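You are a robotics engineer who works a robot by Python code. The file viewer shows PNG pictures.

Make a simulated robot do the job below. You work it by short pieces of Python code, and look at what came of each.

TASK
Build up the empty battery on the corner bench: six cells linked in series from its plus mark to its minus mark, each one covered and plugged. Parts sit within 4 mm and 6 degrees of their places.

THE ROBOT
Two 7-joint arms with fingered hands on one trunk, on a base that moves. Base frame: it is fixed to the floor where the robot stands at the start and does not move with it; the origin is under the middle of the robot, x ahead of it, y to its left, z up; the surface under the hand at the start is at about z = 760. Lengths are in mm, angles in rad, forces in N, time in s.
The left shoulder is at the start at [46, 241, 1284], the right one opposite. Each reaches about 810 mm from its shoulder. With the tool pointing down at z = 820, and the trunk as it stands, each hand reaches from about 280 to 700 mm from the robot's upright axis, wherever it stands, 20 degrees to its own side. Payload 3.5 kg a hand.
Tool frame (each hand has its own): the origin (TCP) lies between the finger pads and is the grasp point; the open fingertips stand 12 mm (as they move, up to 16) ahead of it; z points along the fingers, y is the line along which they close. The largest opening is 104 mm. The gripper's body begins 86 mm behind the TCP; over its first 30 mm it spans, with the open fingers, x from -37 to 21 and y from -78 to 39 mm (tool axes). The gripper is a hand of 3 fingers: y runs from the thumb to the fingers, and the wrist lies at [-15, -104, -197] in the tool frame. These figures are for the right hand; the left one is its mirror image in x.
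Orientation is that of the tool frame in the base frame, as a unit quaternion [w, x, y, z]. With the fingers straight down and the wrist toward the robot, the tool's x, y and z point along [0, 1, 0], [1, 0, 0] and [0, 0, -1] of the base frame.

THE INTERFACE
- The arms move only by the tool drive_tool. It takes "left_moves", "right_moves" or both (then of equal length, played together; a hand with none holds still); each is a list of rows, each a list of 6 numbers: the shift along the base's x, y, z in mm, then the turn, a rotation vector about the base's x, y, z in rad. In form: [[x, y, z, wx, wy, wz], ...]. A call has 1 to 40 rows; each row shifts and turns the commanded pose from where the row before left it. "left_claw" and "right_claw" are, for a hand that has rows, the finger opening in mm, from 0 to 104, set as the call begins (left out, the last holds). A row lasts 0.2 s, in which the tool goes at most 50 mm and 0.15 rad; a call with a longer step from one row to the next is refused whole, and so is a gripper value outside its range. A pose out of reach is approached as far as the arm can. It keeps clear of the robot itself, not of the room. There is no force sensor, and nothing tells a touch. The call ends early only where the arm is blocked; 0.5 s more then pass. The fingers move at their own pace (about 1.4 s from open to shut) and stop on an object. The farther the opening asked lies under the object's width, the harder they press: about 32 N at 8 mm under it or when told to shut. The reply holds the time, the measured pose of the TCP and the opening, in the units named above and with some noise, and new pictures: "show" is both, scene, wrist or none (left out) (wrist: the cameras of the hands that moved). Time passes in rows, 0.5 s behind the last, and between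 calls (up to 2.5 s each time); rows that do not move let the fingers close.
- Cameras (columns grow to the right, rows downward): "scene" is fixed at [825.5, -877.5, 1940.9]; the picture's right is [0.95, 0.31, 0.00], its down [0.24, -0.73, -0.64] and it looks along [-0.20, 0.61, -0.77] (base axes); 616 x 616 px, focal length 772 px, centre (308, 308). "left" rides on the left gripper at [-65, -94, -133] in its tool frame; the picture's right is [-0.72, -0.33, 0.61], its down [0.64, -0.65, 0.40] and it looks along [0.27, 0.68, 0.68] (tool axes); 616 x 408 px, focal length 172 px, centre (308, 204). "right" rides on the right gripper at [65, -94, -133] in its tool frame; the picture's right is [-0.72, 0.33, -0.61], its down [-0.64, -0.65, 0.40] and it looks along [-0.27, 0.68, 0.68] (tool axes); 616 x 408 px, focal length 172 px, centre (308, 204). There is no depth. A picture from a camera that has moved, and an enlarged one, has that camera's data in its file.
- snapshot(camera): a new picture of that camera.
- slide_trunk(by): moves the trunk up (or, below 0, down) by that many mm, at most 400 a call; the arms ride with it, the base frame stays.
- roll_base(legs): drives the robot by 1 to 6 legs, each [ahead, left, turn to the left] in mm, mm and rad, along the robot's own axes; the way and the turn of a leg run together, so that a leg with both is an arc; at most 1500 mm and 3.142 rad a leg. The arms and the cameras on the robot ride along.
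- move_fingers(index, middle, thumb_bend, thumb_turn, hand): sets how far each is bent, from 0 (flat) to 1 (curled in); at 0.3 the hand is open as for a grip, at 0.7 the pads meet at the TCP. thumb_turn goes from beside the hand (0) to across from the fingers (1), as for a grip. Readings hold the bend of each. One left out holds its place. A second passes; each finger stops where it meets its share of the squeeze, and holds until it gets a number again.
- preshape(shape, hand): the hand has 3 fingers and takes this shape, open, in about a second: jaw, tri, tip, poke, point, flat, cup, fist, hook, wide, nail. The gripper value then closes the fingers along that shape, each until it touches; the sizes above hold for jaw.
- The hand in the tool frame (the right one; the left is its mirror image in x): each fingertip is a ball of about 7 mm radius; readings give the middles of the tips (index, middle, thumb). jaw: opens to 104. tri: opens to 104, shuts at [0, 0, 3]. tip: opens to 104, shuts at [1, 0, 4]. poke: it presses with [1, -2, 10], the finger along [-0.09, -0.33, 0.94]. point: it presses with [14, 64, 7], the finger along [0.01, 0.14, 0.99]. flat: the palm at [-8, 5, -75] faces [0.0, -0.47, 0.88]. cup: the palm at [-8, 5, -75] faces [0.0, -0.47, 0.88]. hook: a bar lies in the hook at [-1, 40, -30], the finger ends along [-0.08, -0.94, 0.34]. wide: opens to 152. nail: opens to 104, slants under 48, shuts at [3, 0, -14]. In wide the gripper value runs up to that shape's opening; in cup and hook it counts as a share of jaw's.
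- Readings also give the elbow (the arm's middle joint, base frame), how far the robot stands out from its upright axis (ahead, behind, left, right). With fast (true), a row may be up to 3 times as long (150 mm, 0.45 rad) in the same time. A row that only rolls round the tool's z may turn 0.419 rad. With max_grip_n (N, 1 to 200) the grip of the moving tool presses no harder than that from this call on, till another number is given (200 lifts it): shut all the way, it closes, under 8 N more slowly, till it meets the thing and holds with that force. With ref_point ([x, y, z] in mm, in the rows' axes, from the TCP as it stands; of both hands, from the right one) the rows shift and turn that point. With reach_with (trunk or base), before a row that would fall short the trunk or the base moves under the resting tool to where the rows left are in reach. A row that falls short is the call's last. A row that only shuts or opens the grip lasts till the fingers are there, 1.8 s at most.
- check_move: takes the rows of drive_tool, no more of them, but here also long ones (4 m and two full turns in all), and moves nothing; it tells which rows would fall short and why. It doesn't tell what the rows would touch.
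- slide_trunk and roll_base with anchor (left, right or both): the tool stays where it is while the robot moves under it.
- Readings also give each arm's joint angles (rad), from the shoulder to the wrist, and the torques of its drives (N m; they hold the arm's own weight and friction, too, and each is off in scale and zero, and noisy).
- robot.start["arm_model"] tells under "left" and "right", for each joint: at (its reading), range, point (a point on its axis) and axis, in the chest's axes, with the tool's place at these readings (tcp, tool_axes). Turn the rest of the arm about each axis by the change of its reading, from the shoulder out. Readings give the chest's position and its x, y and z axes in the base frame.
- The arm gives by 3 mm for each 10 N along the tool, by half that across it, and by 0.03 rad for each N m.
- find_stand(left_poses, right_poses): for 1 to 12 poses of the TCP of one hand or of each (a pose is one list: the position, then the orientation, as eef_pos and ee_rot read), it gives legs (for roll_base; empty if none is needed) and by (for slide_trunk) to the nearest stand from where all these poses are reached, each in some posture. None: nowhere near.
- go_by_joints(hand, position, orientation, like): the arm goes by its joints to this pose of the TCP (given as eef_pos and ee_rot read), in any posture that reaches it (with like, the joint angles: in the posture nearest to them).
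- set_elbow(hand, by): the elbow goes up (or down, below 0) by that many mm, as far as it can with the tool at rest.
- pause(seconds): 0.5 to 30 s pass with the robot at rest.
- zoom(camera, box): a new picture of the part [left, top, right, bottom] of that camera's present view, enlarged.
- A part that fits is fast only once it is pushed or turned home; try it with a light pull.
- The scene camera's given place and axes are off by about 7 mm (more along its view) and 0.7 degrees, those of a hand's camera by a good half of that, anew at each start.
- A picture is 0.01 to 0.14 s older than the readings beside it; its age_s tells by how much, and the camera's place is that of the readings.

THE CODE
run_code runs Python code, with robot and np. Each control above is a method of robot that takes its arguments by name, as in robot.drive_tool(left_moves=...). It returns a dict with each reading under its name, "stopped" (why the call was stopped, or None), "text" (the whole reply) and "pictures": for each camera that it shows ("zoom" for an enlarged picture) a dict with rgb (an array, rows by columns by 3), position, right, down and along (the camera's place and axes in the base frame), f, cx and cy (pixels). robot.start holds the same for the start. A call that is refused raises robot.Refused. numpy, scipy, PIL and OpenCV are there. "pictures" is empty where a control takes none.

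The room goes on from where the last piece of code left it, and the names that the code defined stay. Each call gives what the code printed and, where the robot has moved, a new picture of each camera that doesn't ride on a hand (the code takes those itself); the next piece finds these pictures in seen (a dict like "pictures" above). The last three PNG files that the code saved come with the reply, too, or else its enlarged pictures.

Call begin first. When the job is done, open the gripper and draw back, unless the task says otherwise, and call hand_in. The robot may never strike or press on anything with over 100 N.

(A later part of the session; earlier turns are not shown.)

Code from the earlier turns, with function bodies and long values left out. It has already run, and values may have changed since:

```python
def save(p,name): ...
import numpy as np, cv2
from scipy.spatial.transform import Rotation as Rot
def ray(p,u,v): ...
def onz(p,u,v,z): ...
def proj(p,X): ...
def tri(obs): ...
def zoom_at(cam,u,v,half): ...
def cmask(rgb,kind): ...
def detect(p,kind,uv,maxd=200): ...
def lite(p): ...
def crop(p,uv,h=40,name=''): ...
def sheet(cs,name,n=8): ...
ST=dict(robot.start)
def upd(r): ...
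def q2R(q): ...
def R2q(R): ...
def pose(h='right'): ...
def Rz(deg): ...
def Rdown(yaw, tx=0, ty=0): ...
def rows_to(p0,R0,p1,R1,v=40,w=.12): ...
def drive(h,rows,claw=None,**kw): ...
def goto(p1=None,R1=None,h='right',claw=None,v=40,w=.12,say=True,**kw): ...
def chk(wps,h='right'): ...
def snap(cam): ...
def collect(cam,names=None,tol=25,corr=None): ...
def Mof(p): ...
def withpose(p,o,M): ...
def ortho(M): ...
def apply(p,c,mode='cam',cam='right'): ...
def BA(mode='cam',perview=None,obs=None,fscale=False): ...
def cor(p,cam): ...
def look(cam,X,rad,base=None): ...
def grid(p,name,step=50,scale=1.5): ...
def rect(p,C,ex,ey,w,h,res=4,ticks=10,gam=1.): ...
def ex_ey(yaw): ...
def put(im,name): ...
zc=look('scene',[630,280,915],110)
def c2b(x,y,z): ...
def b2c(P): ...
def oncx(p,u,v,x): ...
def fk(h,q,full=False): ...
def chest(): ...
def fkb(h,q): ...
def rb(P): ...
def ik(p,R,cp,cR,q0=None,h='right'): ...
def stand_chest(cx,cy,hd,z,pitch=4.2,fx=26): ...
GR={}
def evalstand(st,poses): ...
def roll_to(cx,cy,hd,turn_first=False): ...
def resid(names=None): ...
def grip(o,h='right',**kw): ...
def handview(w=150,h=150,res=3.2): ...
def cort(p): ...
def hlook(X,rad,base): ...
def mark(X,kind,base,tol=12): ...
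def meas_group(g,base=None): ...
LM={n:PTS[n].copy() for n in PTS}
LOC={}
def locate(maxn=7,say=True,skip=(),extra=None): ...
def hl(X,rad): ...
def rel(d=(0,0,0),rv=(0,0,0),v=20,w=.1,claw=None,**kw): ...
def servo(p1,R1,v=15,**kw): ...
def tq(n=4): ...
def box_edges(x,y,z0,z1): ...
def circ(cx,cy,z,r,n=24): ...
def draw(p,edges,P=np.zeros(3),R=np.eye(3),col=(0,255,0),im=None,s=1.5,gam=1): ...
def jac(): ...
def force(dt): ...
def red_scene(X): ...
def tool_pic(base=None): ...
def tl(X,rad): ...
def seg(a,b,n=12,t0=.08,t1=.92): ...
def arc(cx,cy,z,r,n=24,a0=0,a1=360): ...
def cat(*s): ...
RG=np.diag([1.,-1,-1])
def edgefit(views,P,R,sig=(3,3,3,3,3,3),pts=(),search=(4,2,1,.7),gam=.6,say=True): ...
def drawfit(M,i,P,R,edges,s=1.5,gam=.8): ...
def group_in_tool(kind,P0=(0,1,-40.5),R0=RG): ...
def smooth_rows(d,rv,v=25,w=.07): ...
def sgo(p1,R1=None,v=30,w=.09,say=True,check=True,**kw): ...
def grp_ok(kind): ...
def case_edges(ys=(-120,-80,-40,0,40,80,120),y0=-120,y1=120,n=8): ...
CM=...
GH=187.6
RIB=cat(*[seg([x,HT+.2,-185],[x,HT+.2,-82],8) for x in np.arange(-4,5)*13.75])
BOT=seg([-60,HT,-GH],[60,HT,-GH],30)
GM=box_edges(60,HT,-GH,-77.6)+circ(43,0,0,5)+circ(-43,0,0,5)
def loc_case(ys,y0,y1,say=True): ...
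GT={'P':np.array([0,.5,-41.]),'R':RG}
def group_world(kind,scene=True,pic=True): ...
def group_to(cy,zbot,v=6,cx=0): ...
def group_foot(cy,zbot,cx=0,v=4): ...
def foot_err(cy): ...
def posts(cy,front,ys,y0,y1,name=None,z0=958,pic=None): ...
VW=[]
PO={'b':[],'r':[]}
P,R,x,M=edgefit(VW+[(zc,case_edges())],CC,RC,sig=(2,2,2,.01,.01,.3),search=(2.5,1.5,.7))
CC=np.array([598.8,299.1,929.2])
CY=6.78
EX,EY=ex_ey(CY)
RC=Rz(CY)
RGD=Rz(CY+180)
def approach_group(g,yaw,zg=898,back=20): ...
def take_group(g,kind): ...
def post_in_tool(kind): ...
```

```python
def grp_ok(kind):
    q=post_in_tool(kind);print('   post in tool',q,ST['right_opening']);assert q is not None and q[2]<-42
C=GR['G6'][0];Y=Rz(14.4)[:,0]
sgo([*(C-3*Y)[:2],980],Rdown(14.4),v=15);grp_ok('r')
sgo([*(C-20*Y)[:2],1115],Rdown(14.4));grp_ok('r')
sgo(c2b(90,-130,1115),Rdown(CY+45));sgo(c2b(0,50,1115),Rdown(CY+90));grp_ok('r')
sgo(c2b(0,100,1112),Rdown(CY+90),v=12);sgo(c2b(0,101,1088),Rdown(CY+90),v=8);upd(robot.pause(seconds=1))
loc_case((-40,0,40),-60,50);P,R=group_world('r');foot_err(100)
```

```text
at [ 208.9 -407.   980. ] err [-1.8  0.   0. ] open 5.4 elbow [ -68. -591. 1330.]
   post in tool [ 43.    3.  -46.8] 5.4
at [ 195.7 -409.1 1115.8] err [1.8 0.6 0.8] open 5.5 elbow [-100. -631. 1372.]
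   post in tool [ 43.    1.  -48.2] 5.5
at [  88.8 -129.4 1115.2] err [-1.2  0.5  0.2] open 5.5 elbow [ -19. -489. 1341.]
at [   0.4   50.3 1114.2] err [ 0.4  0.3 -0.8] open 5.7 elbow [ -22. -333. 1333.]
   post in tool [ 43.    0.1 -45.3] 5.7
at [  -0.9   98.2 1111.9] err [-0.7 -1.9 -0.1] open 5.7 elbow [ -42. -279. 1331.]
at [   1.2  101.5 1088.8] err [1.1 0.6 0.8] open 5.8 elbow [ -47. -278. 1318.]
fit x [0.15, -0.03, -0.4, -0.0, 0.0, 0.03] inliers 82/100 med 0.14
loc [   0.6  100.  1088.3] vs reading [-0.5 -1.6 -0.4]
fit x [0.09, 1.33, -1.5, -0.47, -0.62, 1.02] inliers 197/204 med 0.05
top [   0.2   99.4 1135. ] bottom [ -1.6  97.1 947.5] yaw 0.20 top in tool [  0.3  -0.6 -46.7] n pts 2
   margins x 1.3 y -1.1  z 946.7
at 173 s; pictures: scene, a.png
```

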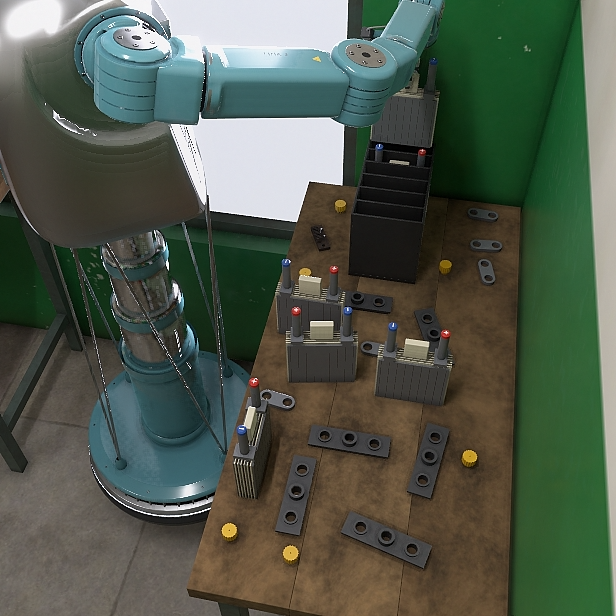

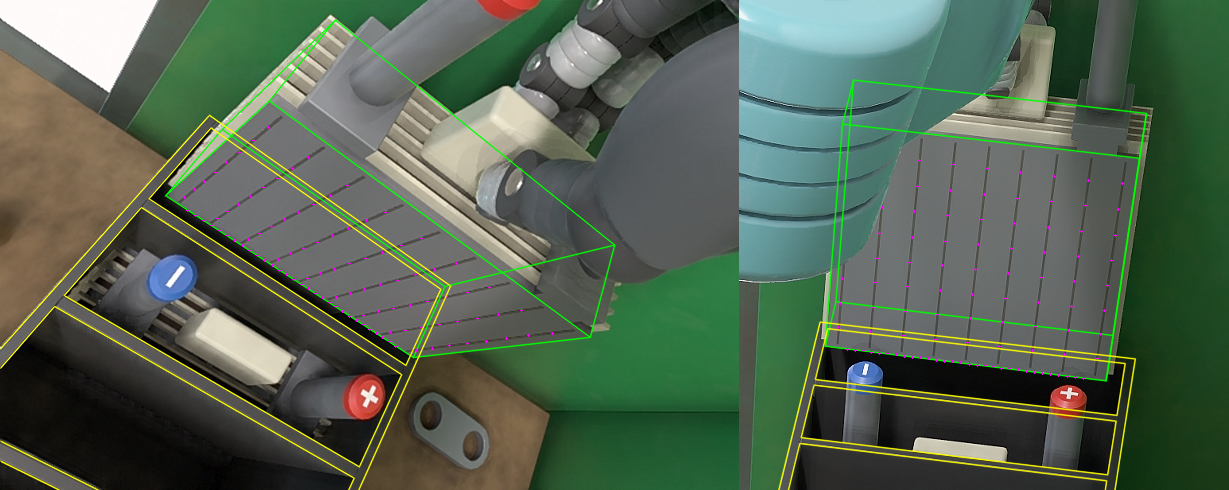

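```python
def case_win(cy):
    ys=tuple(y for y in(cy-140,cy-100,cy-60) if y>=-120);return ys,max(-120,cy-160),max(cy-50,-100)
def insert_group(cy,kind,scene=True):
    W=case_win(cy)
    for i in range(4):
        group_foot(cy,933.5);upd(robot.pause(seconds=.5));loc_case(*W,False);group_world(kind,scene)
        if foot_err(cy)>1.1: break
    else: raise Exception('not centred')
    tf=tq(2);top=GT['Pw']+GT['Rw']@[0,0,-45];z0=LOC['p'][2]
    rel([0,0,-9],v=3);f=force(tq(1)-tf);print('entry',f)
    if f[2]>4: rel([0,0,9],v=3);raise Exception('caught on the rim')
    d=c2b(0,cy,0)-top;d[2]=0
    rel(d*.5+[0,0,-45],v=9);f=force(tq(1)-tf);print(f);assert f[2]<6
    rel(d*.5+[0,0,952-(z0-54)],v=9);f=force(tq(1)-tf);print(f);assert f[2]<6
    locate();q=post_in_tool(kind);print(q)
    c=b2c(LOC['p']+LOC['R']@(GT['P']+GT['R']@[0,0,-45]));rel(-c[0]*EX+(cy-c[1])*EY+[0,0,943-LOC['p'][2]],v=3);tb=tq(2);locate()
    z=LOC['p'][2]
    while z>939.6:
        rel([0,0,-1.3],v=1.5);z-=1.3;f=force(tq(1)-tb);print(round(z,1),f)
        if f[2]>3: break
    return tb
def slide_out(kind,tb,steps=(26,22,19,16,14,12,10,8,6,4,2)):
    for n in steps:
        r=upd(robot.drive_tool(right_moves=[[0]*6]*3,right_claw=0,max_grip_n=n));f=force(np.array(r['right_joint torques'])-tb);print(n,post_in_tool(kind),r['right_opening'],f)
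        if f[2]>9 or r['right_opening']<1.5: break
    rel([0,0,40],v=10,max_grip_n=200,claw=10)
tb=insert_group(100,'r')
```

```text
fit x [0.42, -0.25, -0.28, 0.07, 0.67, -0.16] inliers 197/204 med 0.06
top [   1.3  102.5 1121.2] bottom [  2.1  99.9 933.7] yaw 0.04 top in tool [  0.7  -0.3 -46.5] n pts 2
   margins x 0.8 y 1.9  z 933.2
fit x [-0.15, -7.3, 2.55, 3.31, -0.02, 1.44] inliers 30/204 med 0.27
top [  -0.4  110.  1123.4] bottom [  0.4  96.5 936.3] yaw 1.48 top in tool [  0.5   7.  -48.9] n pts 1
   margins x 2.2 y -3.0  z 935.0
fit x [-0.28, 1.05, 0.09, -0.74, 0.33, -0.67] inliers 29/204 med 0.19
top [  -0.4  113.1 1120.7] bottom [  0.  101.6 933.4] yaw -0.81 top in tool [  0.2   6.  -49.1] n pts 1
   margins x 2.7 y -0.4  z 932.3
fit x [-1.64, 3.53, -3.86, -0.16, -2.42, 3.74] inliers 198/204 med 0.04
top [   1.3  107.3 1117.4] bottom [ -6.1  95.8 930.3] yaw 3.73 top in tool [ -1.5   2.3 -45.4] n pts 1
   margins x -4.0 y -6.2  z 926.7
Traceback (most recent call last):
  File "code48", line 28, in <module>
    tb=insert_group(100,'r')
  File "code48", line 9, in insert_group
    else: raise Exception('not centred')
          ^^^^^^^^^^^^^^^^^^^^^^^^^^^^^^
Exception: not centred
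at 178 s; pictures: scene, a.png
```

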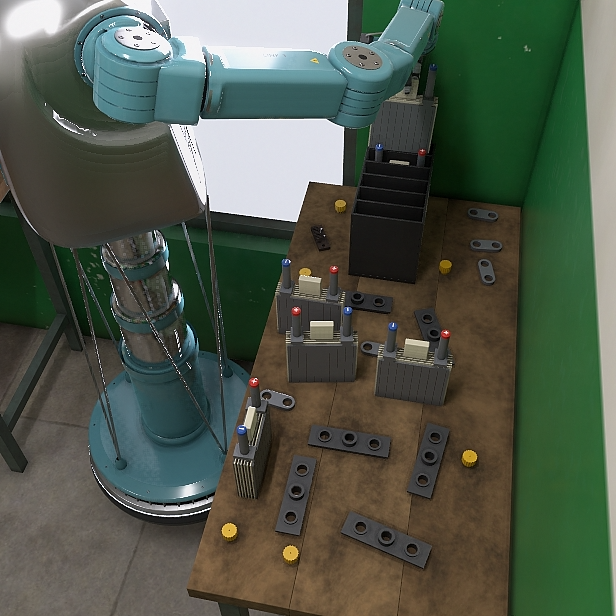

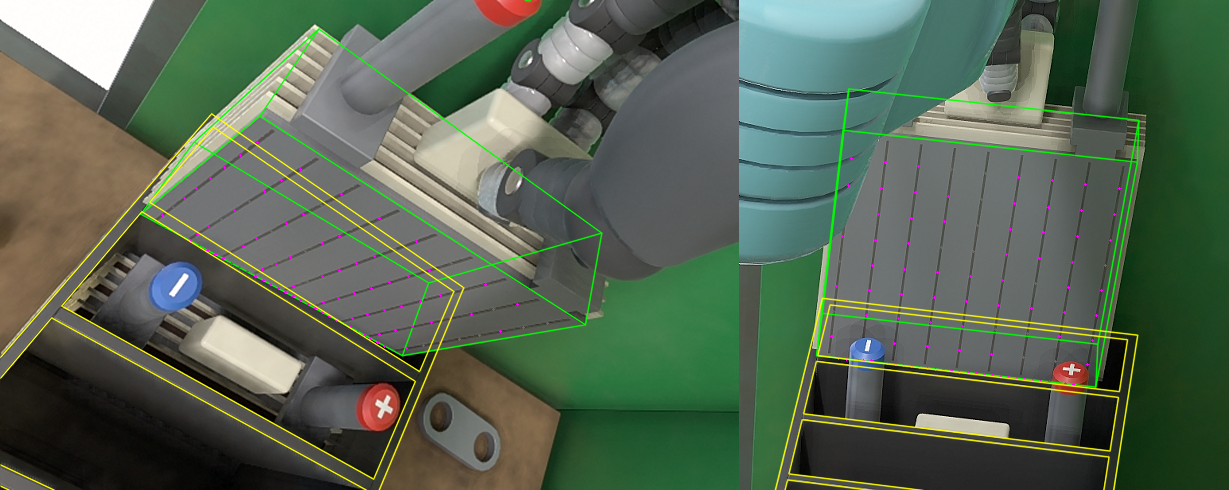

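```python
ta=tq(1);rel([0,0,14],v=3);print(force(tq(1)-ta),ST['right_fingertips'])
GT.update(P=np.array([0,0,-46.]),R=Rot.from_euler('x',-1.2,degrees=True).as_matrix()@RG)
for i in range(5):
    upd(robot.pause(seconds=.6));loc_case(*case_win(100),False);group_world('r',False,i==4)
```

```text
[-0.3  0.4  0.1] [[6.6, 8.5, 4.3], [-12.6, 11.1, 4.9], [-2.6, -10.4, 2.5]]
fit x [-1.39, 0.02, -1.04, 0.59, 1.3, 0.36] inliers 45/102 med 0.17
top [   1.4  105.7 1130.5] bottom [  5.3 106.9 942.9] yaw -0.28 top in tool [ -1.4  -0.  -45. ] n pts 1
fit x [-0.01, -0.3, 0.03, 1.1, -1.27, 1.46] inliers 59/102 med 0.15
top [   1.4  106.  1130.5] bottom [  1.1 103.6 942.9] yaw 1.18 top in tool [ -1.4   0.3 -45. ] n pts 1
fit x [-0.05, -1.32, -1.09, 1.71, -1.21, 1.58] inliers 102/102 med 0.01
top [   1.4  107.3 1129.3] bottom [ -2.6  99.2 942. ] yaw 2.73 top in tool [ -1.4   1.6 -43.9] n pts 1
fit x [-0.04, -0.1, -0.11, 0.03, 0.01, -0.02] inliers 102/102 med 0.01
top [   1.4  107.4 1129.2] bottom [ -2.6  99.2 941.8] yaw 2.71 top in tool [ -1.4   1.7 -43.8] n pts 1
fit x [0.01, 0.02, 0.02, -0.01, 0.0, 0.0] inliers 102/102 med 0.01
top [   1.4  107.4 1129.2] bottom [ -2.6  99.2 941.9] yaw 2.72 top in tool [ -1.4   1.7 -43.8] n pts 1
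at 184 s; pictures: scene, a.png
```

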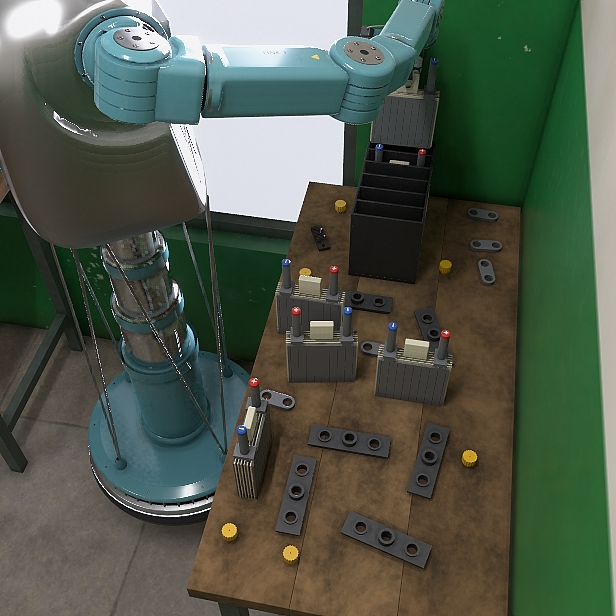

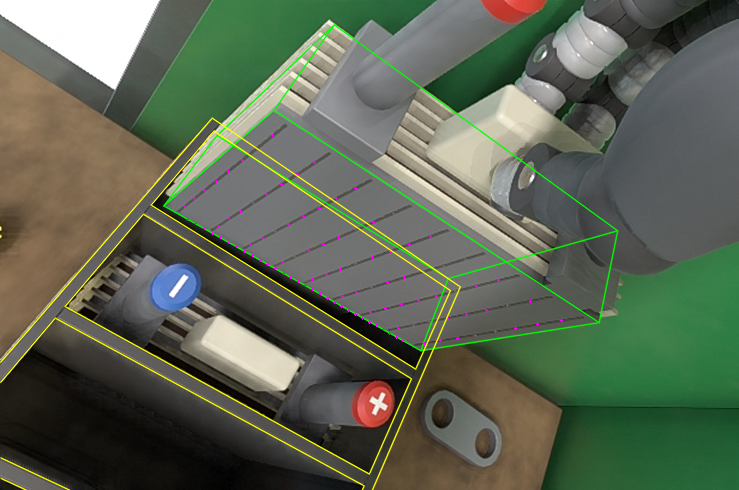

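```python
def group_world(kind,scene=False,pic=True):
    Pw,Rw=LOC['p']+LOC['R']@GT['P'],LOC['R']@GT['R']
    X=Pw+Rw@[43,0,0];p1=hl(X,25);uv=detect(p1,kind,proj(p1,X),250);pts=[(p1,np.array([43.,0,0]),uv)]
    p2=hl(Pw+Rw@[0,10,-135],82);V=[(p2,RIB,'v'),(p2,BOT)];best=None
    for dr in[(0,0,0),(2,0,0),(-2,0,0),(0,2,0),(0,-2,0),(2,2,2),(2,-2,2),(-2,2,-2),(-2,-2,-2),(3,0,3),(-3,0,3),(3,0,-3),(4,-2,3),(-4,2,3)]:
        R=Rw@Rot.from_rotvec(np.radians(dr)).as_matrix();P=Pw+Rw@[0,0,-45]-R@[0,0,-45]
        for rep in range(3):
            P,R,x,M=edgefit(V,P,R,sig=(2,2,2,2,2,2),pts=pts,search=(4,2.5,1.5,.8) if rep==0 else(3,1.2),say=False)
            n=sum((abs(((proj(p,P+X@R.T)-m)*nn).sum(1)/sc)<.25).sum() for p,X,m,nn,sc in M)
            if n>=90: break
        if best is None or n>best[0]: best=(n,P,R,M)
        if n>=88: break
    n,P,R,M=best
    if pic: put(draw(p2,CM,CC,RC,im=drawfit(M,0,P,R,GM,s=1.1),s=1.1,col=(255,255,0)),'a.png')
    if n<80: raise Exception('poor fit %d'%n)
    GT.update(P=LOC['R'].T@(P-LOC['p']),R=LOC['R'].T@R,Pw=P,Rw=R)
    print('fit',n,'top',b2c(P),'bottom',b2c(P+R@[0,0,-GH]),'yaw %.2f'%(np.degrees(np.arctan2(-R[1,0],-R[0,0]))-CY),'top in tool',GT['P'])
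    return P,R
group_to(100,938,v=3);upd(robot.pause(seconds=.5));loc_case(*case_win(100),False);group_world('r');foot_err(100);print(ST['right_fingertips'],b2c(LOC['p']))
```

```text
fit 102 top [  -1.9   99.3 1126.4] bottom [ -3.5  99.4 938.8] yaw -5.65 top in tool [ -0.4   1.2 -43.7]
   margins x -1.7 y -4.7  z 938.3
[[7.4, 9.3, 4.0], [-9.2, 9.2, 3.4], [1.8, -11.2, 3.6]] [  -1.3   99.8 1082.7]
at 186 s; pictures: scene, a.png
```

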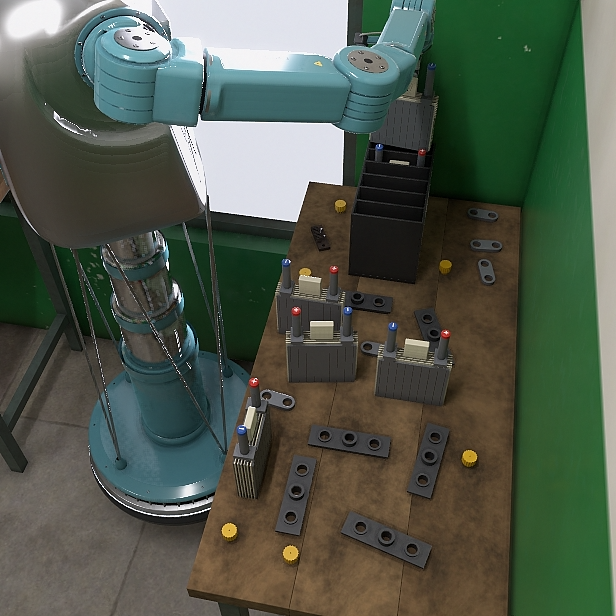

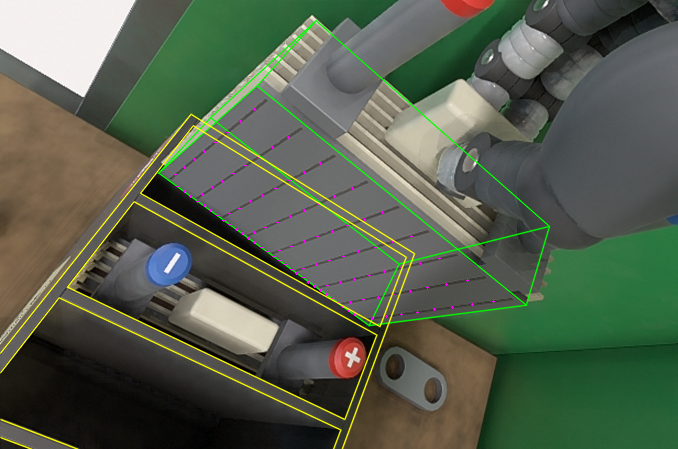

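```python
for i in range(4):
    upd(robot.pause(seconds=.5));loc_case(*case_win(100),False);group_world('r',pic=False);print('    ',ST['t'],ST['right_fingertips'],ST['right_bend'],ST['right_opening'])
```

```text
fit 102 top [  -1.9   99.3 1126.5] bottom [ -4.   99.7 938.9] yaw -5.67 top in tool [ -0.5   1.1 -43.7]
     186.4 [[7.4, 9.3, 4.0], [-9.2, 9.2, 3.4], [1.8, -11.2, 3.6]] [0.69, 0.69, 0.67, 1.0] 6.0
fit 102 top [  -1.2   99.6 1126.5] bottom [ -3.5  99.3 938.9] yaw -5.16 top in tool [ -1.2   1.4 -43.7]
     186.9 [[7.4, 9.3, 4.0], [-11.1, 9.0, 2.0], [1.8, -10.7, 3.5]] [0.69, 0.69, 0.67, 1.0] 5.6
fit 102 top [  -1.2   99.5 1126.6] bottom [ -3.4  99.2 939. ] yaw -5.33 top in tool [ -1.2   1.4 -43.7]
     187.4 [[7.4, 9.3, 4.0], [-11.1, 9.0, 2.0], [1.8, -10.7, 3.5]] [0.69, 0.69, 0.67, 1.0] 5.6
fit 102 top [  -1.2   99.6 1126.5] bottom [ -3.3  99.3 938.9] yaw -5.32 top in tool [ -1.2   1.4 -43.7]
     187.9 [[7.4, 9.3, 4.0], [-11.1, 9.0, 2.0], [1.8, -10.7, 3.5]] [0.69, 0.69, 0.67, 1.0] 5.6
at 188 s; pictures: scene, 832_zoom.png, 833_zoom.png, 834_zoom.png
```

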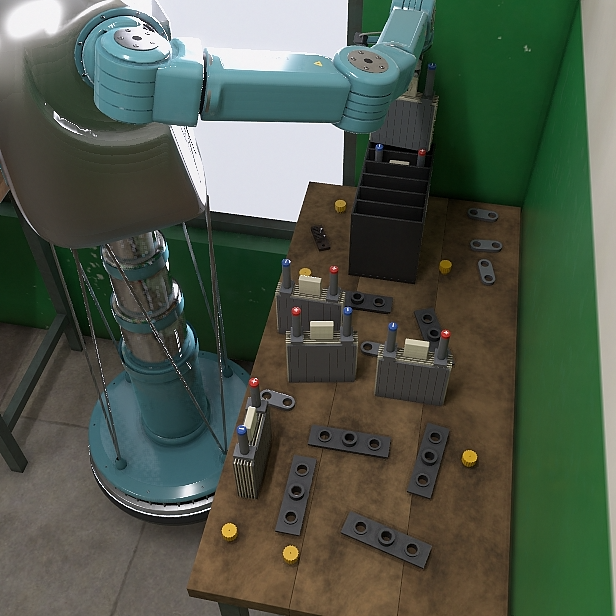

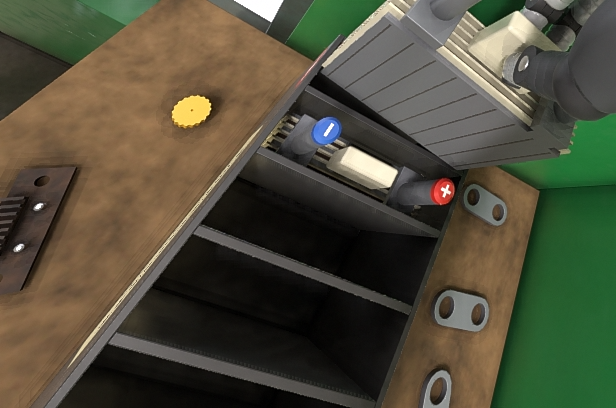

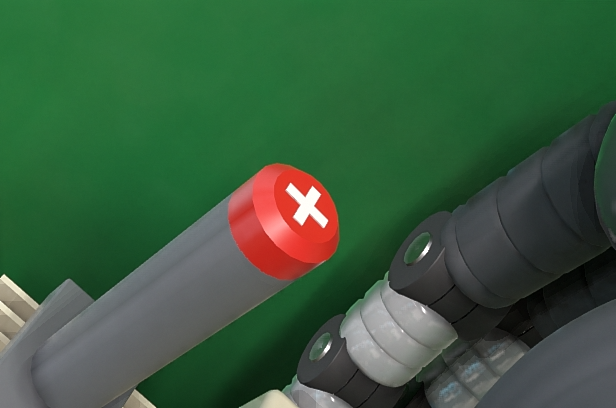

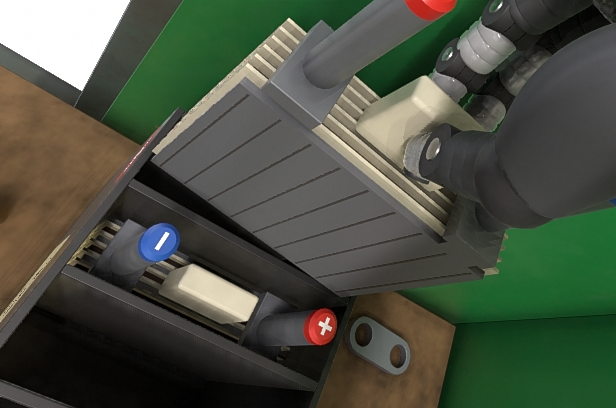

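```python
def group_step(cy,zbot,gain=1.,maxyaw=2.5):
    P,R=GT['Pw'],GT['Rw'];B=P+R@[0,0,-GH];yaw=np.degrees(np.arctan2(-R[1,0],-R[0,0]))-CY
    d=c2b(0,cy,zbot)-B;rv=np.array([0,0,-np.radians(np.clip(yaw*gain,-maxyaw,maxyaw))])
    drive('right',smooth_rows(d,rv,2.5,.012)+[[0]*6]*2)
for i in range(5):
    group_step(100,938);loc_case(*case_win(100),False);group_world('r');m=foot_err(100);print('    ',ST['right_fingertips'],b2c(LOC['p']))
    if m>1.2: break
```

```text
fit 102 top [   3.   101.2 1124.4] bottom [ -2.   99.1 936.9] yaw -1.57 top in tool [ -1.6   1.8 -43.4]
   margins x 0.6 y -0.6  z 935.1
     [[7.4, 9.3, 4.0], [-10.8, 10.1, 3.8], [1.8, -10.7, 3.5]] [   2.2  101.1 1081. ]
fit 102 top [   4.7  102.1 1126.3] bottom [ -0.6 100.1 938.7] yaw 0.23 top in tool [ -1.7   1.9 -43.3]
   margins x 2.4 y 1.6  z 936.8
     [[7.4, 9.3, 4.0], [-10.8, 10.1, 3.8], [1.8, -10.7, 3.5]] [   3.8  101.9 1082.9]
at 191 s; pictures: scene, a.png
```

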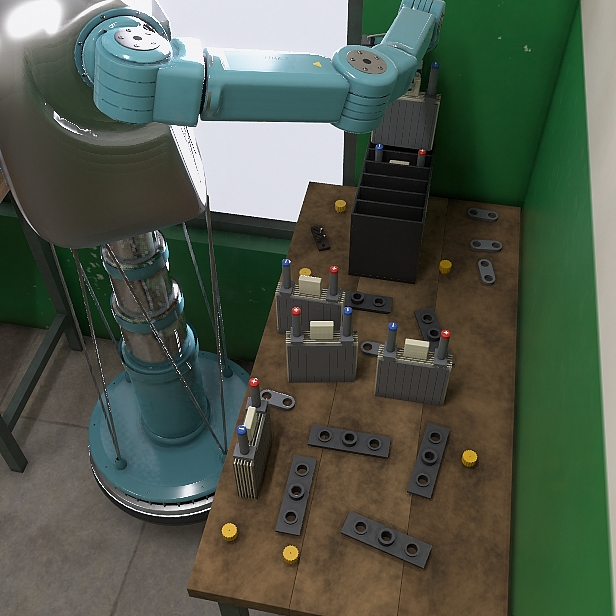

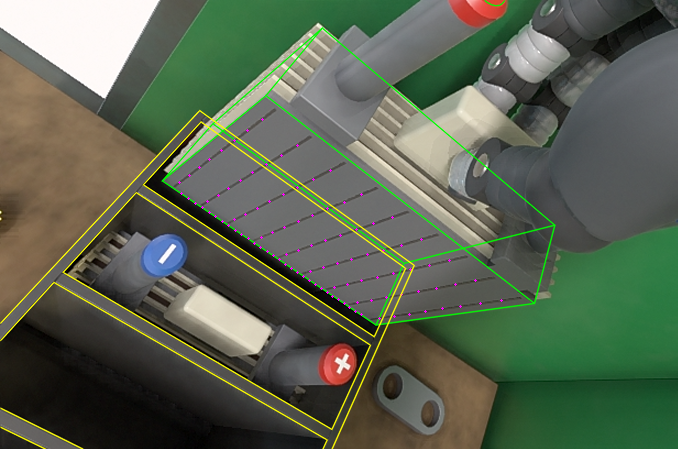

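```python
def lower_group(cy,kind):
    tf=np.array(ST['right_joint torques']);P,R=GT['Pw'],GT['Rw'];B=P+R@[0,0,-GH];z0=LOC['p'][2];dz=B[2]-922
    rel([0,0,-dz],v=4);f=force(tq(1)-tf);print('entry',f)
    if f[2]>4: rel([0,0,dz],v=3);raise Exception('caught on the rim')
    Rt=RGD@GT['R'].T;pt=c2b(0,cy,1000)-Rt@(GT['P']+GT['R']@[0,0,-45]);d=pt-LOC['p'];d[2]=0;rv=Rot.from_matrix(Rt@LOC['R'].T).as_rotvec()
    rel(d+[0,0,-60],rv,v=8);f=force(tq(1)-tf);print(f);assert f[2]<6
    rel([0,0,952-(z0-dz-60)],v=9);f=force(tq(1)-tf);print(f);assert f[2]<6
    locate();q=post_in_tool(kind);print(q)
    c=b2c(LOC['p']+LOC['R']@(GT['P']+GT['R']@[0,0,-45]));rel(-c[0]*EX+(cy-c[1])*EY+[0,0,943-LOC['p'][2]],v=3);tb=tq(2);locate()
    z=LOC['p'][2]
    while z>939.0:
        rel([0,0,-1.3],v=1.5);z-=1.3;f=force(tq(1)-tb);print(round(z,1),f)
        if f[2]>3: break
    return tb
tb=lower_group(100,'r');locate()
pz=hl(c2b(0,100,935),60);ps=look('scene',c2b(0,100,945),70);put(np.hstack([cv2.resize(pz['rgb'],(930,616)),ps['rgb']]),'a.png')
```

```text
entry [ 0.3  0.1 -0.2]
[ 0.8 -0.7  1. ]
[ 2.1 -2.6  3.5]
loc [  0.7  99.7 952.1] vs reading [-0.2 -1.9  0.9] marks C2b:0.5 C2r:0.0 PAy:0.2
[ 43.   -7.1 -53.9]
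loc [  0.1  99.7 943. ] vs reading [-1.2 -1.4 -0.8] marks C2b:0.4 C2r:0.0 PAy:0.2
941.7 [-0.1 -0.3  0.8]
940.4 [ 0.1 -0.1  0.5]
939.1 [0.2 0.1 0.2]
937.8 [0.4 0.7 0. ]
loc [  0.1  99.8 938.1] vs reading [-1.  -2.9  0.1] marks C2b:0.4 C2r:0.0 PAy:0.2
at 205 s; pictures: scene, a.png
```

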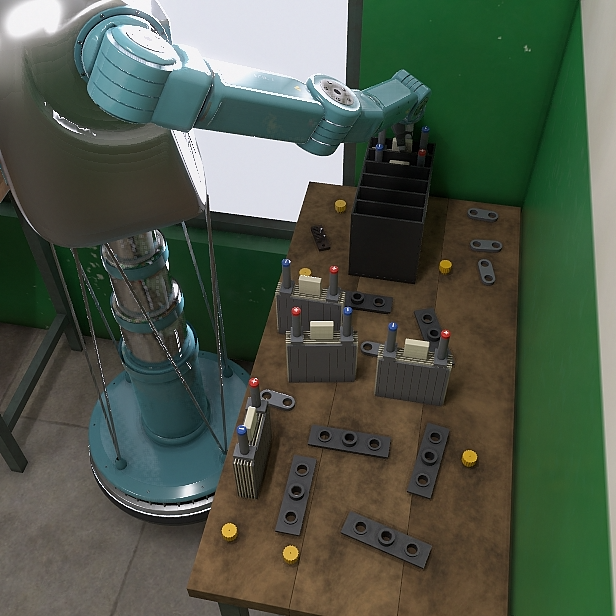

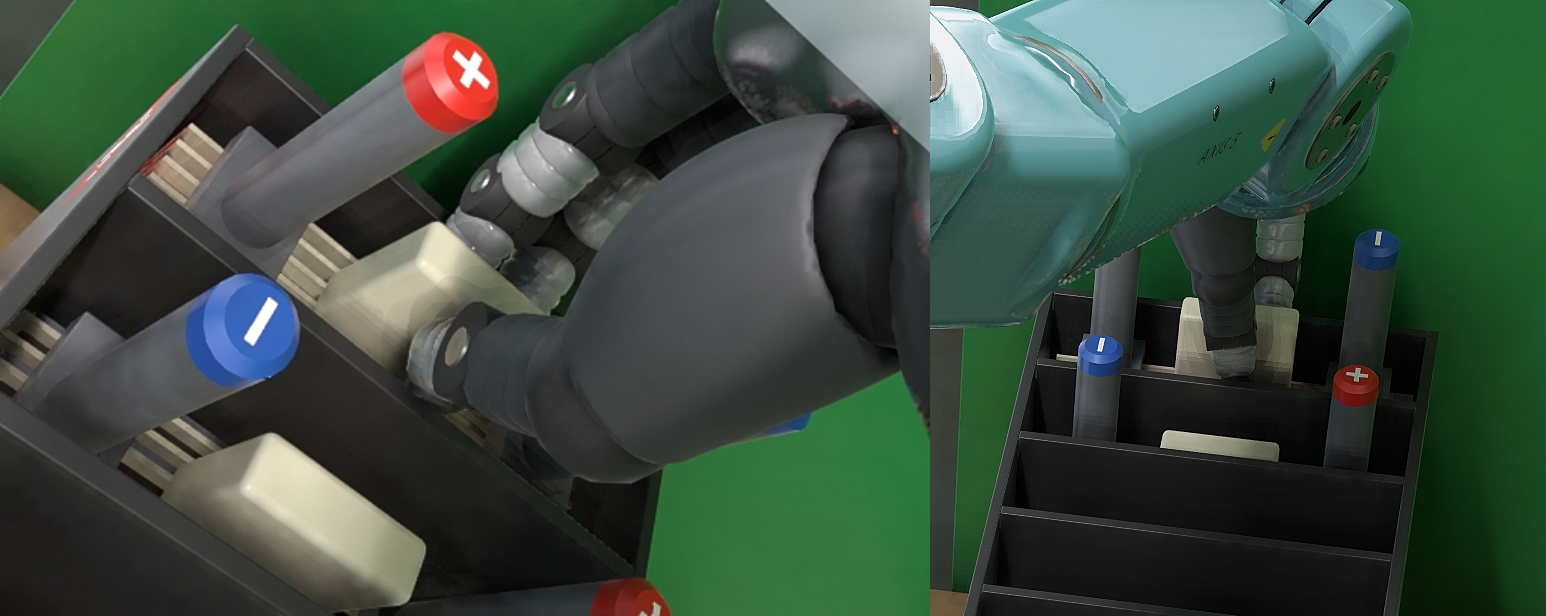

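```python
for i in range(3):
    rel([0,0,-1.2],v=1.5);f=force(tq(1)-tb);print(f)
    if f[2]>2.5: break
locate();slide_out('r',tb)
sgo(c2b(60,-20,1040),Rdown(CY+50));grip(22);loc_case((-80,-40,0),-100,30);posts(100,'r',0,0,0,z0=954.5);posts(60,'b',0,0,0,z0=954.5);grid(hl(c2b(0,60,930),90),'a.png',scale=1.3)
```

```text
[0.5 1.8 1.7]
[0.6 1.5 4. ]
loc [  0.3 100.2 936.4] vs reading [-1.  -2.2 -0.1] marks C2b:0.4 C2r:0.0 PAy:0.3
26 [ 43.  -10.2 -56.7] 5.5 [0.7 2.6 3. ]
22 [ 43.   -7.  -49.7] 6.1 [0.9 3.  3.6]
19 [ 43.   -0.5 -23.5] 0.2 [ 0.1  0.5 14. ]
at [  59.2  -17.3 1038.5] err [-1.1  2.6 -1.5] open 8.8 elbow [ -20. -379. 1295.]
open 20.4 [[6.3, 18.2, 4.0], [-10.6, 17.7, 4.3], [-0.1, -19.1, 3.2]] [0.62, 0.61, 0.62, 1.0]
fit x [-0.29, -0.07, 0.67, -0.0, -0.0, 0.01] inliers 100/112 med 0.13
loc [  59.6  -19.3 1038.3] vs reading [ 0.8 -2.2 -0.6]
r [-42.7 100.4 954.5] one view
b [ 43.5 100.8 954.5] one view
b [-41.3  59.2 954.5] one view
r [ 43.6  58.7 952.3] [2.4, 2.4]
at 216 s; pictures: scene, a.png
```

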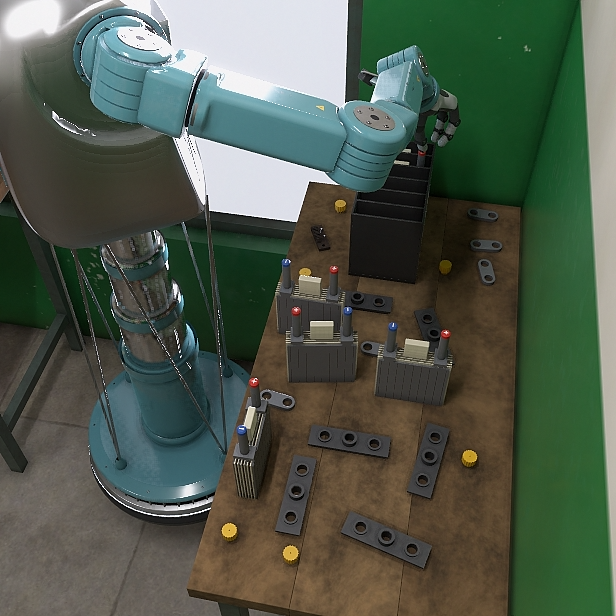

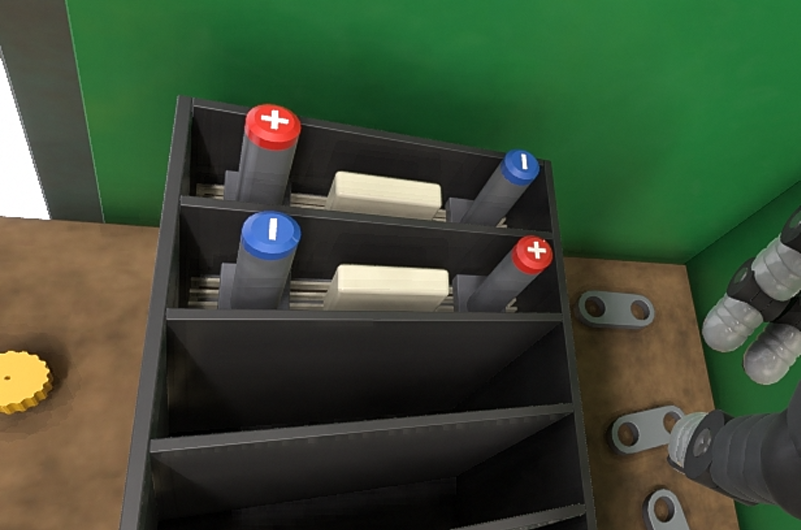

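```python
LM['C1r']=c2b(-42.7,100.4,954.5);LM['C1b']=c2b(43.5,100.8,954.5);LM['C2b']=c2b(-41.4,59.4,954.5);LM['C2r']=c2b(44.5,59,954.5)
def chk2(wps):
    p0,R0=pose();rows=[]
    for p1,R1 in wps:
        rows+=rows_to(p0,R0,p1,R1,120,.5);p0,R0=np.array(p1,float),R1
    print(len(rows),robot.check_move(right_moves=rows)['text'].split('\n')[0])
def gpath(g,yaw,cy):
    C=GR[g][0];R=Rdown(yaw);return [([*C[:2],1010],R),([*C[:2],898],R),([*C[:2],1115],R),(c2b(0,cy,1115),Rdown(CY+90)),(c2b(0,cy,936),Rdown(CY+90))]
for g,yaw,cy in(('G2',108.5,20),('G3',97.3,-20),('G1',96.6,-100),('G4',8.6,-60)): chk2(gpath(g,yaw,cy))
print(ST['right_joint angles'],ST['chest position'])
```

```text
13 every row is in reach
13 every row is in reach
10 right hand would fall short: row 6 (row 6: joint 4 at its end (1 is at the shoulder); short by 31.0 mm and 0.0 rad; another posture of the arm reaches the last pose; with reach_with the robot looks for a place from which the rows are in reach)
16 right hand would fall short: row 4, 5, 6, 7, 9, 10, 11, 12, 13, 14, 15, 16 (row 4: joint 4 at its end (1 is at the shoulder); short by 68.0 mm and 0.105 rad; another posture of the arm reaches the last pose; with reach_with the robot looks for a place from which the rows are in reach)
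[1.25, 0.572, -1.553, 1.511, 0.777, -0.922, 0.918] [167.0, 18.0, 1386.1]
at 216 s; pictures: scene
```

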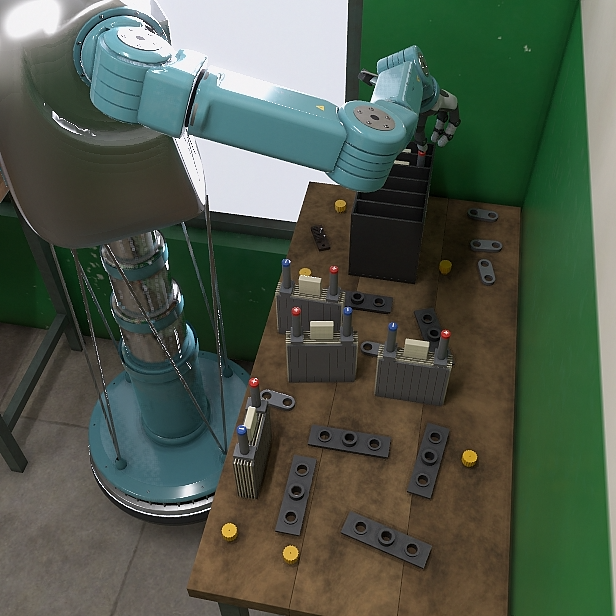

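```python
def take_group(g,kind):
    LM.pop(g+'r');LM.pop(g+'b');z=LOC['p'][2];GT.update(P=np.array([0,0,z-948.2]),R=RG)
    grip(0,max_grip_n=200);t0=tq(1)
    rel([0,0,14],v=3);t1=tq(2);print('load',force(t1-t0),ST['right_opening'],ST['right_fingertips'])
    locate(say=False);group_world(kind)
sgo(c2b(20,-250,1030),Rdown(CY+80),v=40,w=.12)
approach_group('G2',108.5,zg=896,back=0);take_group('G2','r')
```

```text
at [  20.  -252.7 1028.7] err [ 0.3 -2.7 -1.3] open 20.4 elbow [ -70. -593. 1345.]
at [ -73.9 -377.8 1000.8] err [0.7 1.7 0.8] open 20.4 elbow [-139. -664. 1382.]
at [ -73.7 -382.1  972.3] err [ 0.7 -0.6  0.3] open 20.4 elbow [-127. -653. 1370.]
loc [ -74.4 -383.   971.9] vs reading [-0.5 -1.  -0.4] marks G2r:0.0 G3b:0.1 G1b:0.1 PCy:0.3 C2b:0.8
loc [ -74.2 -379.4  928.8] vs reading [-1.3 -1.4 -1.3] marks G2r:0.1 G1b:0.4 PCy:0.1 C2b:0.6 C2r:0.5
err [ 0.4  0.6 -1.2]
loc [ -75.5 -379.   897.6] vs reading [0.4 0.4 0.6] marks G2r:0.1 G1b:1.9 C2b:0.8 C2r:0.1 C1r:0.2
err [-0.7  0.3  1.6]
open 5.6 [[6.3, 10.4, 4.1], [-11.8, 11.1, 3.6], [0.0, -10.3, 2.2]] [0.68, 0.68, 0.67, 1.0]
load [ 0.1 -0.6 -9.5] 5.5 [[6.3, 10.4, 4.1], [-11.8, 11.1, 3.6], [0.0, -10.3, 2.2]]
fit 102 top [ -73.1 -376.2  961.4] bottom [ -75.2 -380.4  773.8] yaw 12.95 top in tool [ -2.    1.7 -49.7]
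at 228 s; pictures: scene, a.png
```

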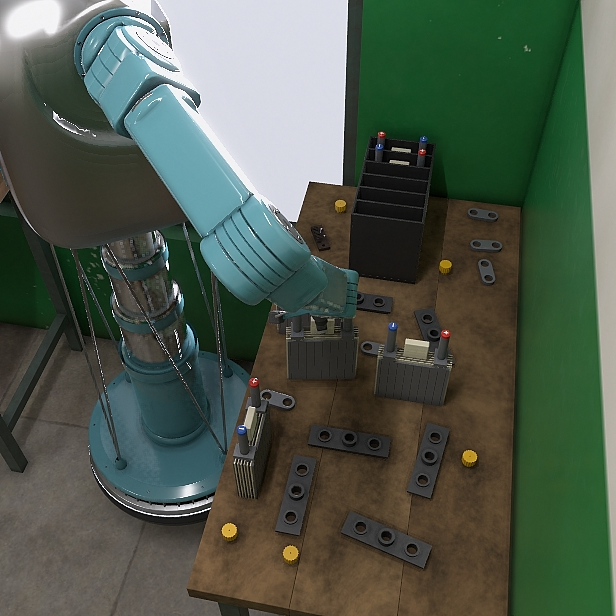

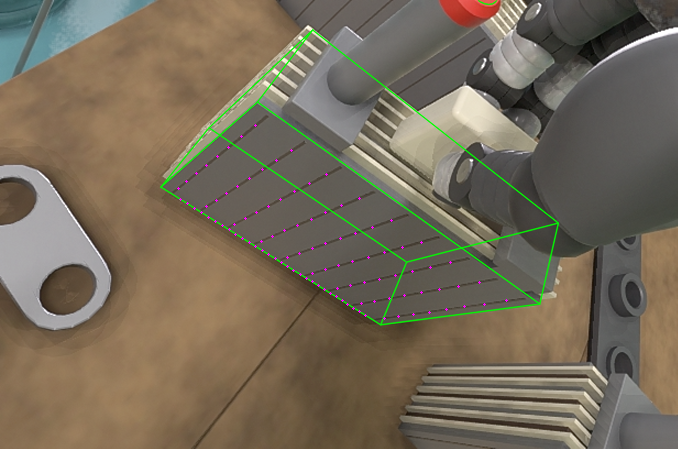

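```python
def centre_group(cy,kind):
    loc_case(*case_win(cy),False);group_world(kind,pic=False);foot_err(cy)
    for i in range(6):
        group_step(cy,937);loc_case(*case_win(cy),False);group_world(kind);m=foot_err(cy)
        if m>1.1: return
    raise Exception('not centred')
C=GR['G2'][0]
sgo([*C[:2],1112],Rdown(108.5),v=22);grp_ok('r')
sgo(c2b(0,20,1112),Rdown(CY+90),v=25);grp_ok('r')
sgo(c2b(0,21,1085),Rdown(CY+90),v=8);upd(robot.pause(seconds=.5));centre_group(20,'r')
```

```text
at [ -74.9 -380.8 1113.1] err [ 0.1 -1.4  1.1] open 5.6 elbow [-187. -692. 1418.]
   post in tool [ 43.   -5.5 -55.8] 5.6
at [  -0.6   20.5 1112.3] err [-0.6  0.4  0.3] open 5.6 elbow [ -18. -362. 1317.]
   post in tool [ 43.   -5.6 -55.7] 5.6
at [   0.8   20.4 1085.7] err [ 0.9 -0.5  0.7] open 4.3 elbow [ -19. -362. 1304.]
fit 102 top [   2.4   21.5 1133.3] bottom [ -6.3  15.7 946. ] yaw -2.25 top in tool [ -3.1   1.7 -48.3]
   margins x -3.8 y -4.7  z 942.7
fit 102 top [   9.1   25.6 1123. ] bottom [ -1.2  19.1 935.8] yaw 3.17 top in tool [ -2.8   1.7 -47.5]
   margins x 1.1 y -2.3  z 931.8
fit 102 top [   9.9   26.8 1124. ] bottom [ -0.2  20.1 936.8] yaw 1.18 top in tool [ -2.8   1.9 -47.5]
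   margins x 2.5 y 0.7  z 932.8
fit 102 top [   9.9   26.5 1125.3] bottom [  0.4  19.6 938.1] yaw -0.29 top in tool [ -2.6   1.9 -47.5]
   margins x 2.7 y 1.3  z 934.3
at 245 s; pictures: scene, a.png
```

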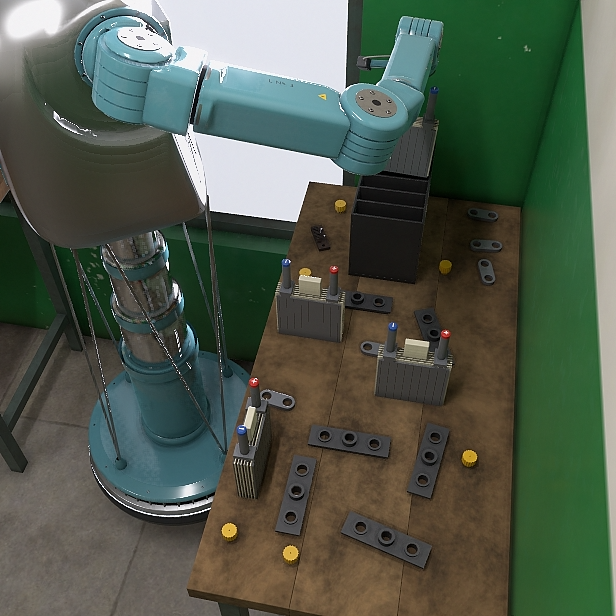

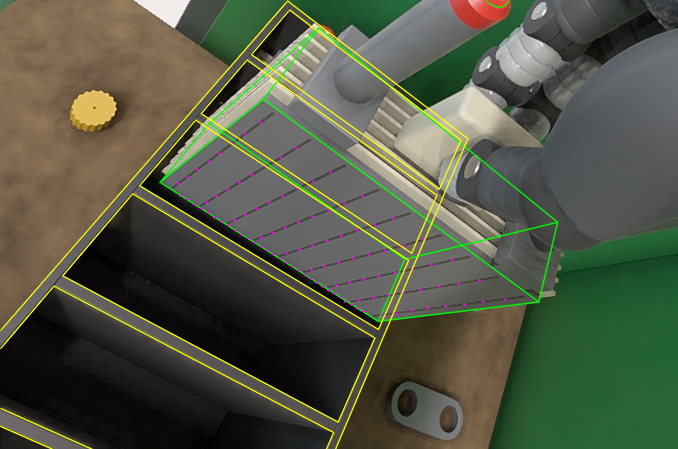

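```python
def to_rim(tb):
    for i in range(3):
        rel([0,0,-1.0],v=1.5);f=force(tq(1)-tb)
        if f[2]>2.0: break
    print('rim',f);locate()
tb=lower_group(20,'r');to_rim(tb);slide_out('r',tb,steps=(24,22,20,18,16,14,12,9,6,3))
def after_group(cy,front,name):
    sgo(c2b(60,cy-130,1030),Rdown(CY+50),v=40,w=.12);grip(22);loc_case((-120,-80,-40),-120,-10,False);posts(cy,front,0,0,0,name=name,z0=954.5);grid(hl(c2b(0,cy+20,930),100),'a.png',scale=1.2)
after_group(20,'r','C3')
```

```text
entry [ 0.   0.1 -0.6]
[ 0.2 -1.6  1.5]
[ 0.6 -2.5  3.3]
loc [ -0.3  20.8 950.5] vs reading [ 0.3 -0.4 -2.2] marks C2b:0.1 C1r:0.1 PAy:0.0
[ 43.  -12.3 -61.2]
loc [ -0.9  20.  943.9] vs reading [-1.1 -1.6 -0.7] marks C2b:0.1 C1r:0.1 PAy:0.0
942.6 [ 0.2  0.3 -0.3]
941.3 [ 0.2  0.4 -0.4]
940.0 [ 0.4  0.  -0.2]
938.7 [ 0.3  0.3 -0.6]
rim [0.8 1.2 1.1]
loc [ -0.3  20.4 935.4] vs reading [ 0.4 -1.3 -1.1] marks C2b:0.0 C1r:0.1 PAy:0.1
24 [ 43.  -12.8 -61.2] 4.6 [1.6 2.9 2.1]
22 [ 43.  -16.6 -64.5] 4.7 [-0.4  2.4  2.1]
20 [ 43.   79.3 -20. ] 2.7 [ 0.2 -0.5 14. ]
at [  59.5 -109.6 1028.8] err [-0.6  0.3 -1.2] open 9.6 elbow [ -34. -474. 1269.]
open 21.4 [[6.3, 18.0, 4.3], [-10.7, 18.3, 4.4], [-0.3, -17.2, 3.0]] [0.62, 0.62, 0.62, 1.0]
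r [-45.3  19.9 954.5] one view
b [ 41.1  20.6 955.1] [0.2, 0.2]
at 269 s; pictures: scene, a.png
```

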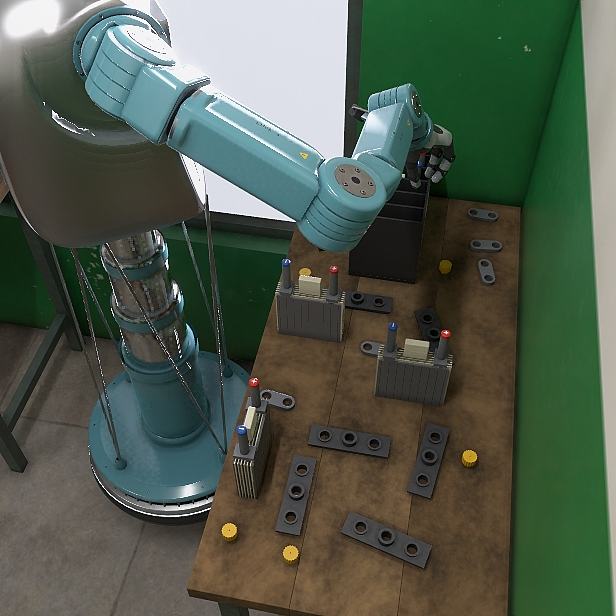

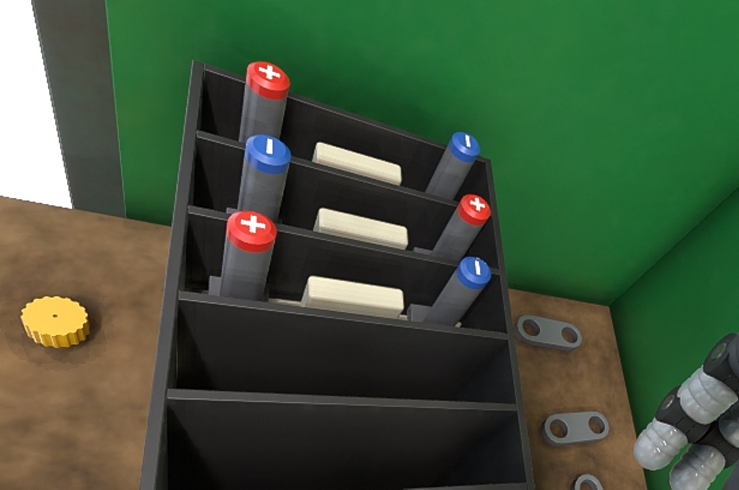

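```python
sgo(c2b(80,-300,1030),Rdown(CY+80),v=40,w=.12)
approach_group('G3',97.3,zg=896,back=0);take_group('G3','b')
C=GR['G3'][0]
sgo([*C[:2],1112],Rdown(97.3),v=22);grp_ok('b')
sgo(c2b(0,-20,1112),Rdown(CY+90),v=25);grp_ok('b')
sgo(c2b(0,-19,1088),Rdown(CY+90),v=8);upd(robot.pause(seconds=.5))
loc_case(*case_win(-20),False);group_world('b');foot_err(-20)
```

```text
at [  79.6 -299.9 1031.6] err [-0.5  0.1  1.6] open 21.7 elbow [ -82. -610. 1338.]
at [  89.6 -390.   999.5] err [ 1.5 -0.6 -0.5] open 21.7 elbow [ -94. -624. 1344.]
at [  88.4 -392.4  972. ] err [ 0.3 -1.2  0. ] open 21.7 elbow [ -93. -618. 1328.]
loc [  87.  -392.4  972.7] vs reading [-1.4 -0.2  0.7] marks G3b:0.0 G1r:0.1 G1b:0.0 PDy:0.0 PCy:0.0 C3b:0.8 PBy:0.1
loc [  87.8 -389.1  929.4] vs reading [-0.9 -0.6 -0.1] marks G3b:0.2 G1r:0.1 PCy:0.1 PBy:0.4 C3b:0.2 C3r:0.9 C2r:1.1
err [-0.5  0.6 -0.6]
loc [  88.6 -389.1  896.5] vs reading [-0.1 -0.4  0.7] marks G3b:0.1 G1r:0.1 PBy:0.2 C3b:0.6 C3r:0.6 C2r:1.3 C2b:0.9
err [0.4 0.1 0.5]
open 8.3 [[5.9, 10.4, 3.4], [-10.6, 11.1, 4.0], [-0.2, -10.2, 2.1]] [0.68, 0.67, 0.67, 1.0]
load [  1.5  -0.2 -12.2] 5.5 [[4.1, 10.6, 3.1], [-12.8, 9.6, 4.6], [-0.2, -10.2, 2.1]]
fit 102 top [  89.2 -387.7  960.7] bottom [  89.9 -390.8  773.2] yaw -3.78 top in tool [ -0.4   1.4 -50.8]
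at [  88.2 -389.4 1112. ] err [ 0.1 -0.2  0. ] open 5.0 elbow [-119. -649. 1384.]
   post in tool [ 43.    1.1 -52.6] 5.0
at [  -1.5  -20.  1112.6] err [-1.5 -0.1  0.6] open 0.1 elbow [ -20. -399. 1290.]
   post in tool None 0.1
Traceback (most recent call last):
  File "code59", line 6, in <module>
    sgo(c2b(0,-20,1112),Rdown(CY+90),v=25);grp_ok('b')
                                           ~~~~~~^^^^^
  File "code47", line 3, in grp_ok
    q=post_in_tool(kind);print('   post in tool',q,ST['right_opening']);assert q is not None and q[2]<-42
                                                                               ^^^^^^^^^^^^^^^^^^^^^^^^^^
AssertionError
at 288 s; pictures: scene, a.png
```

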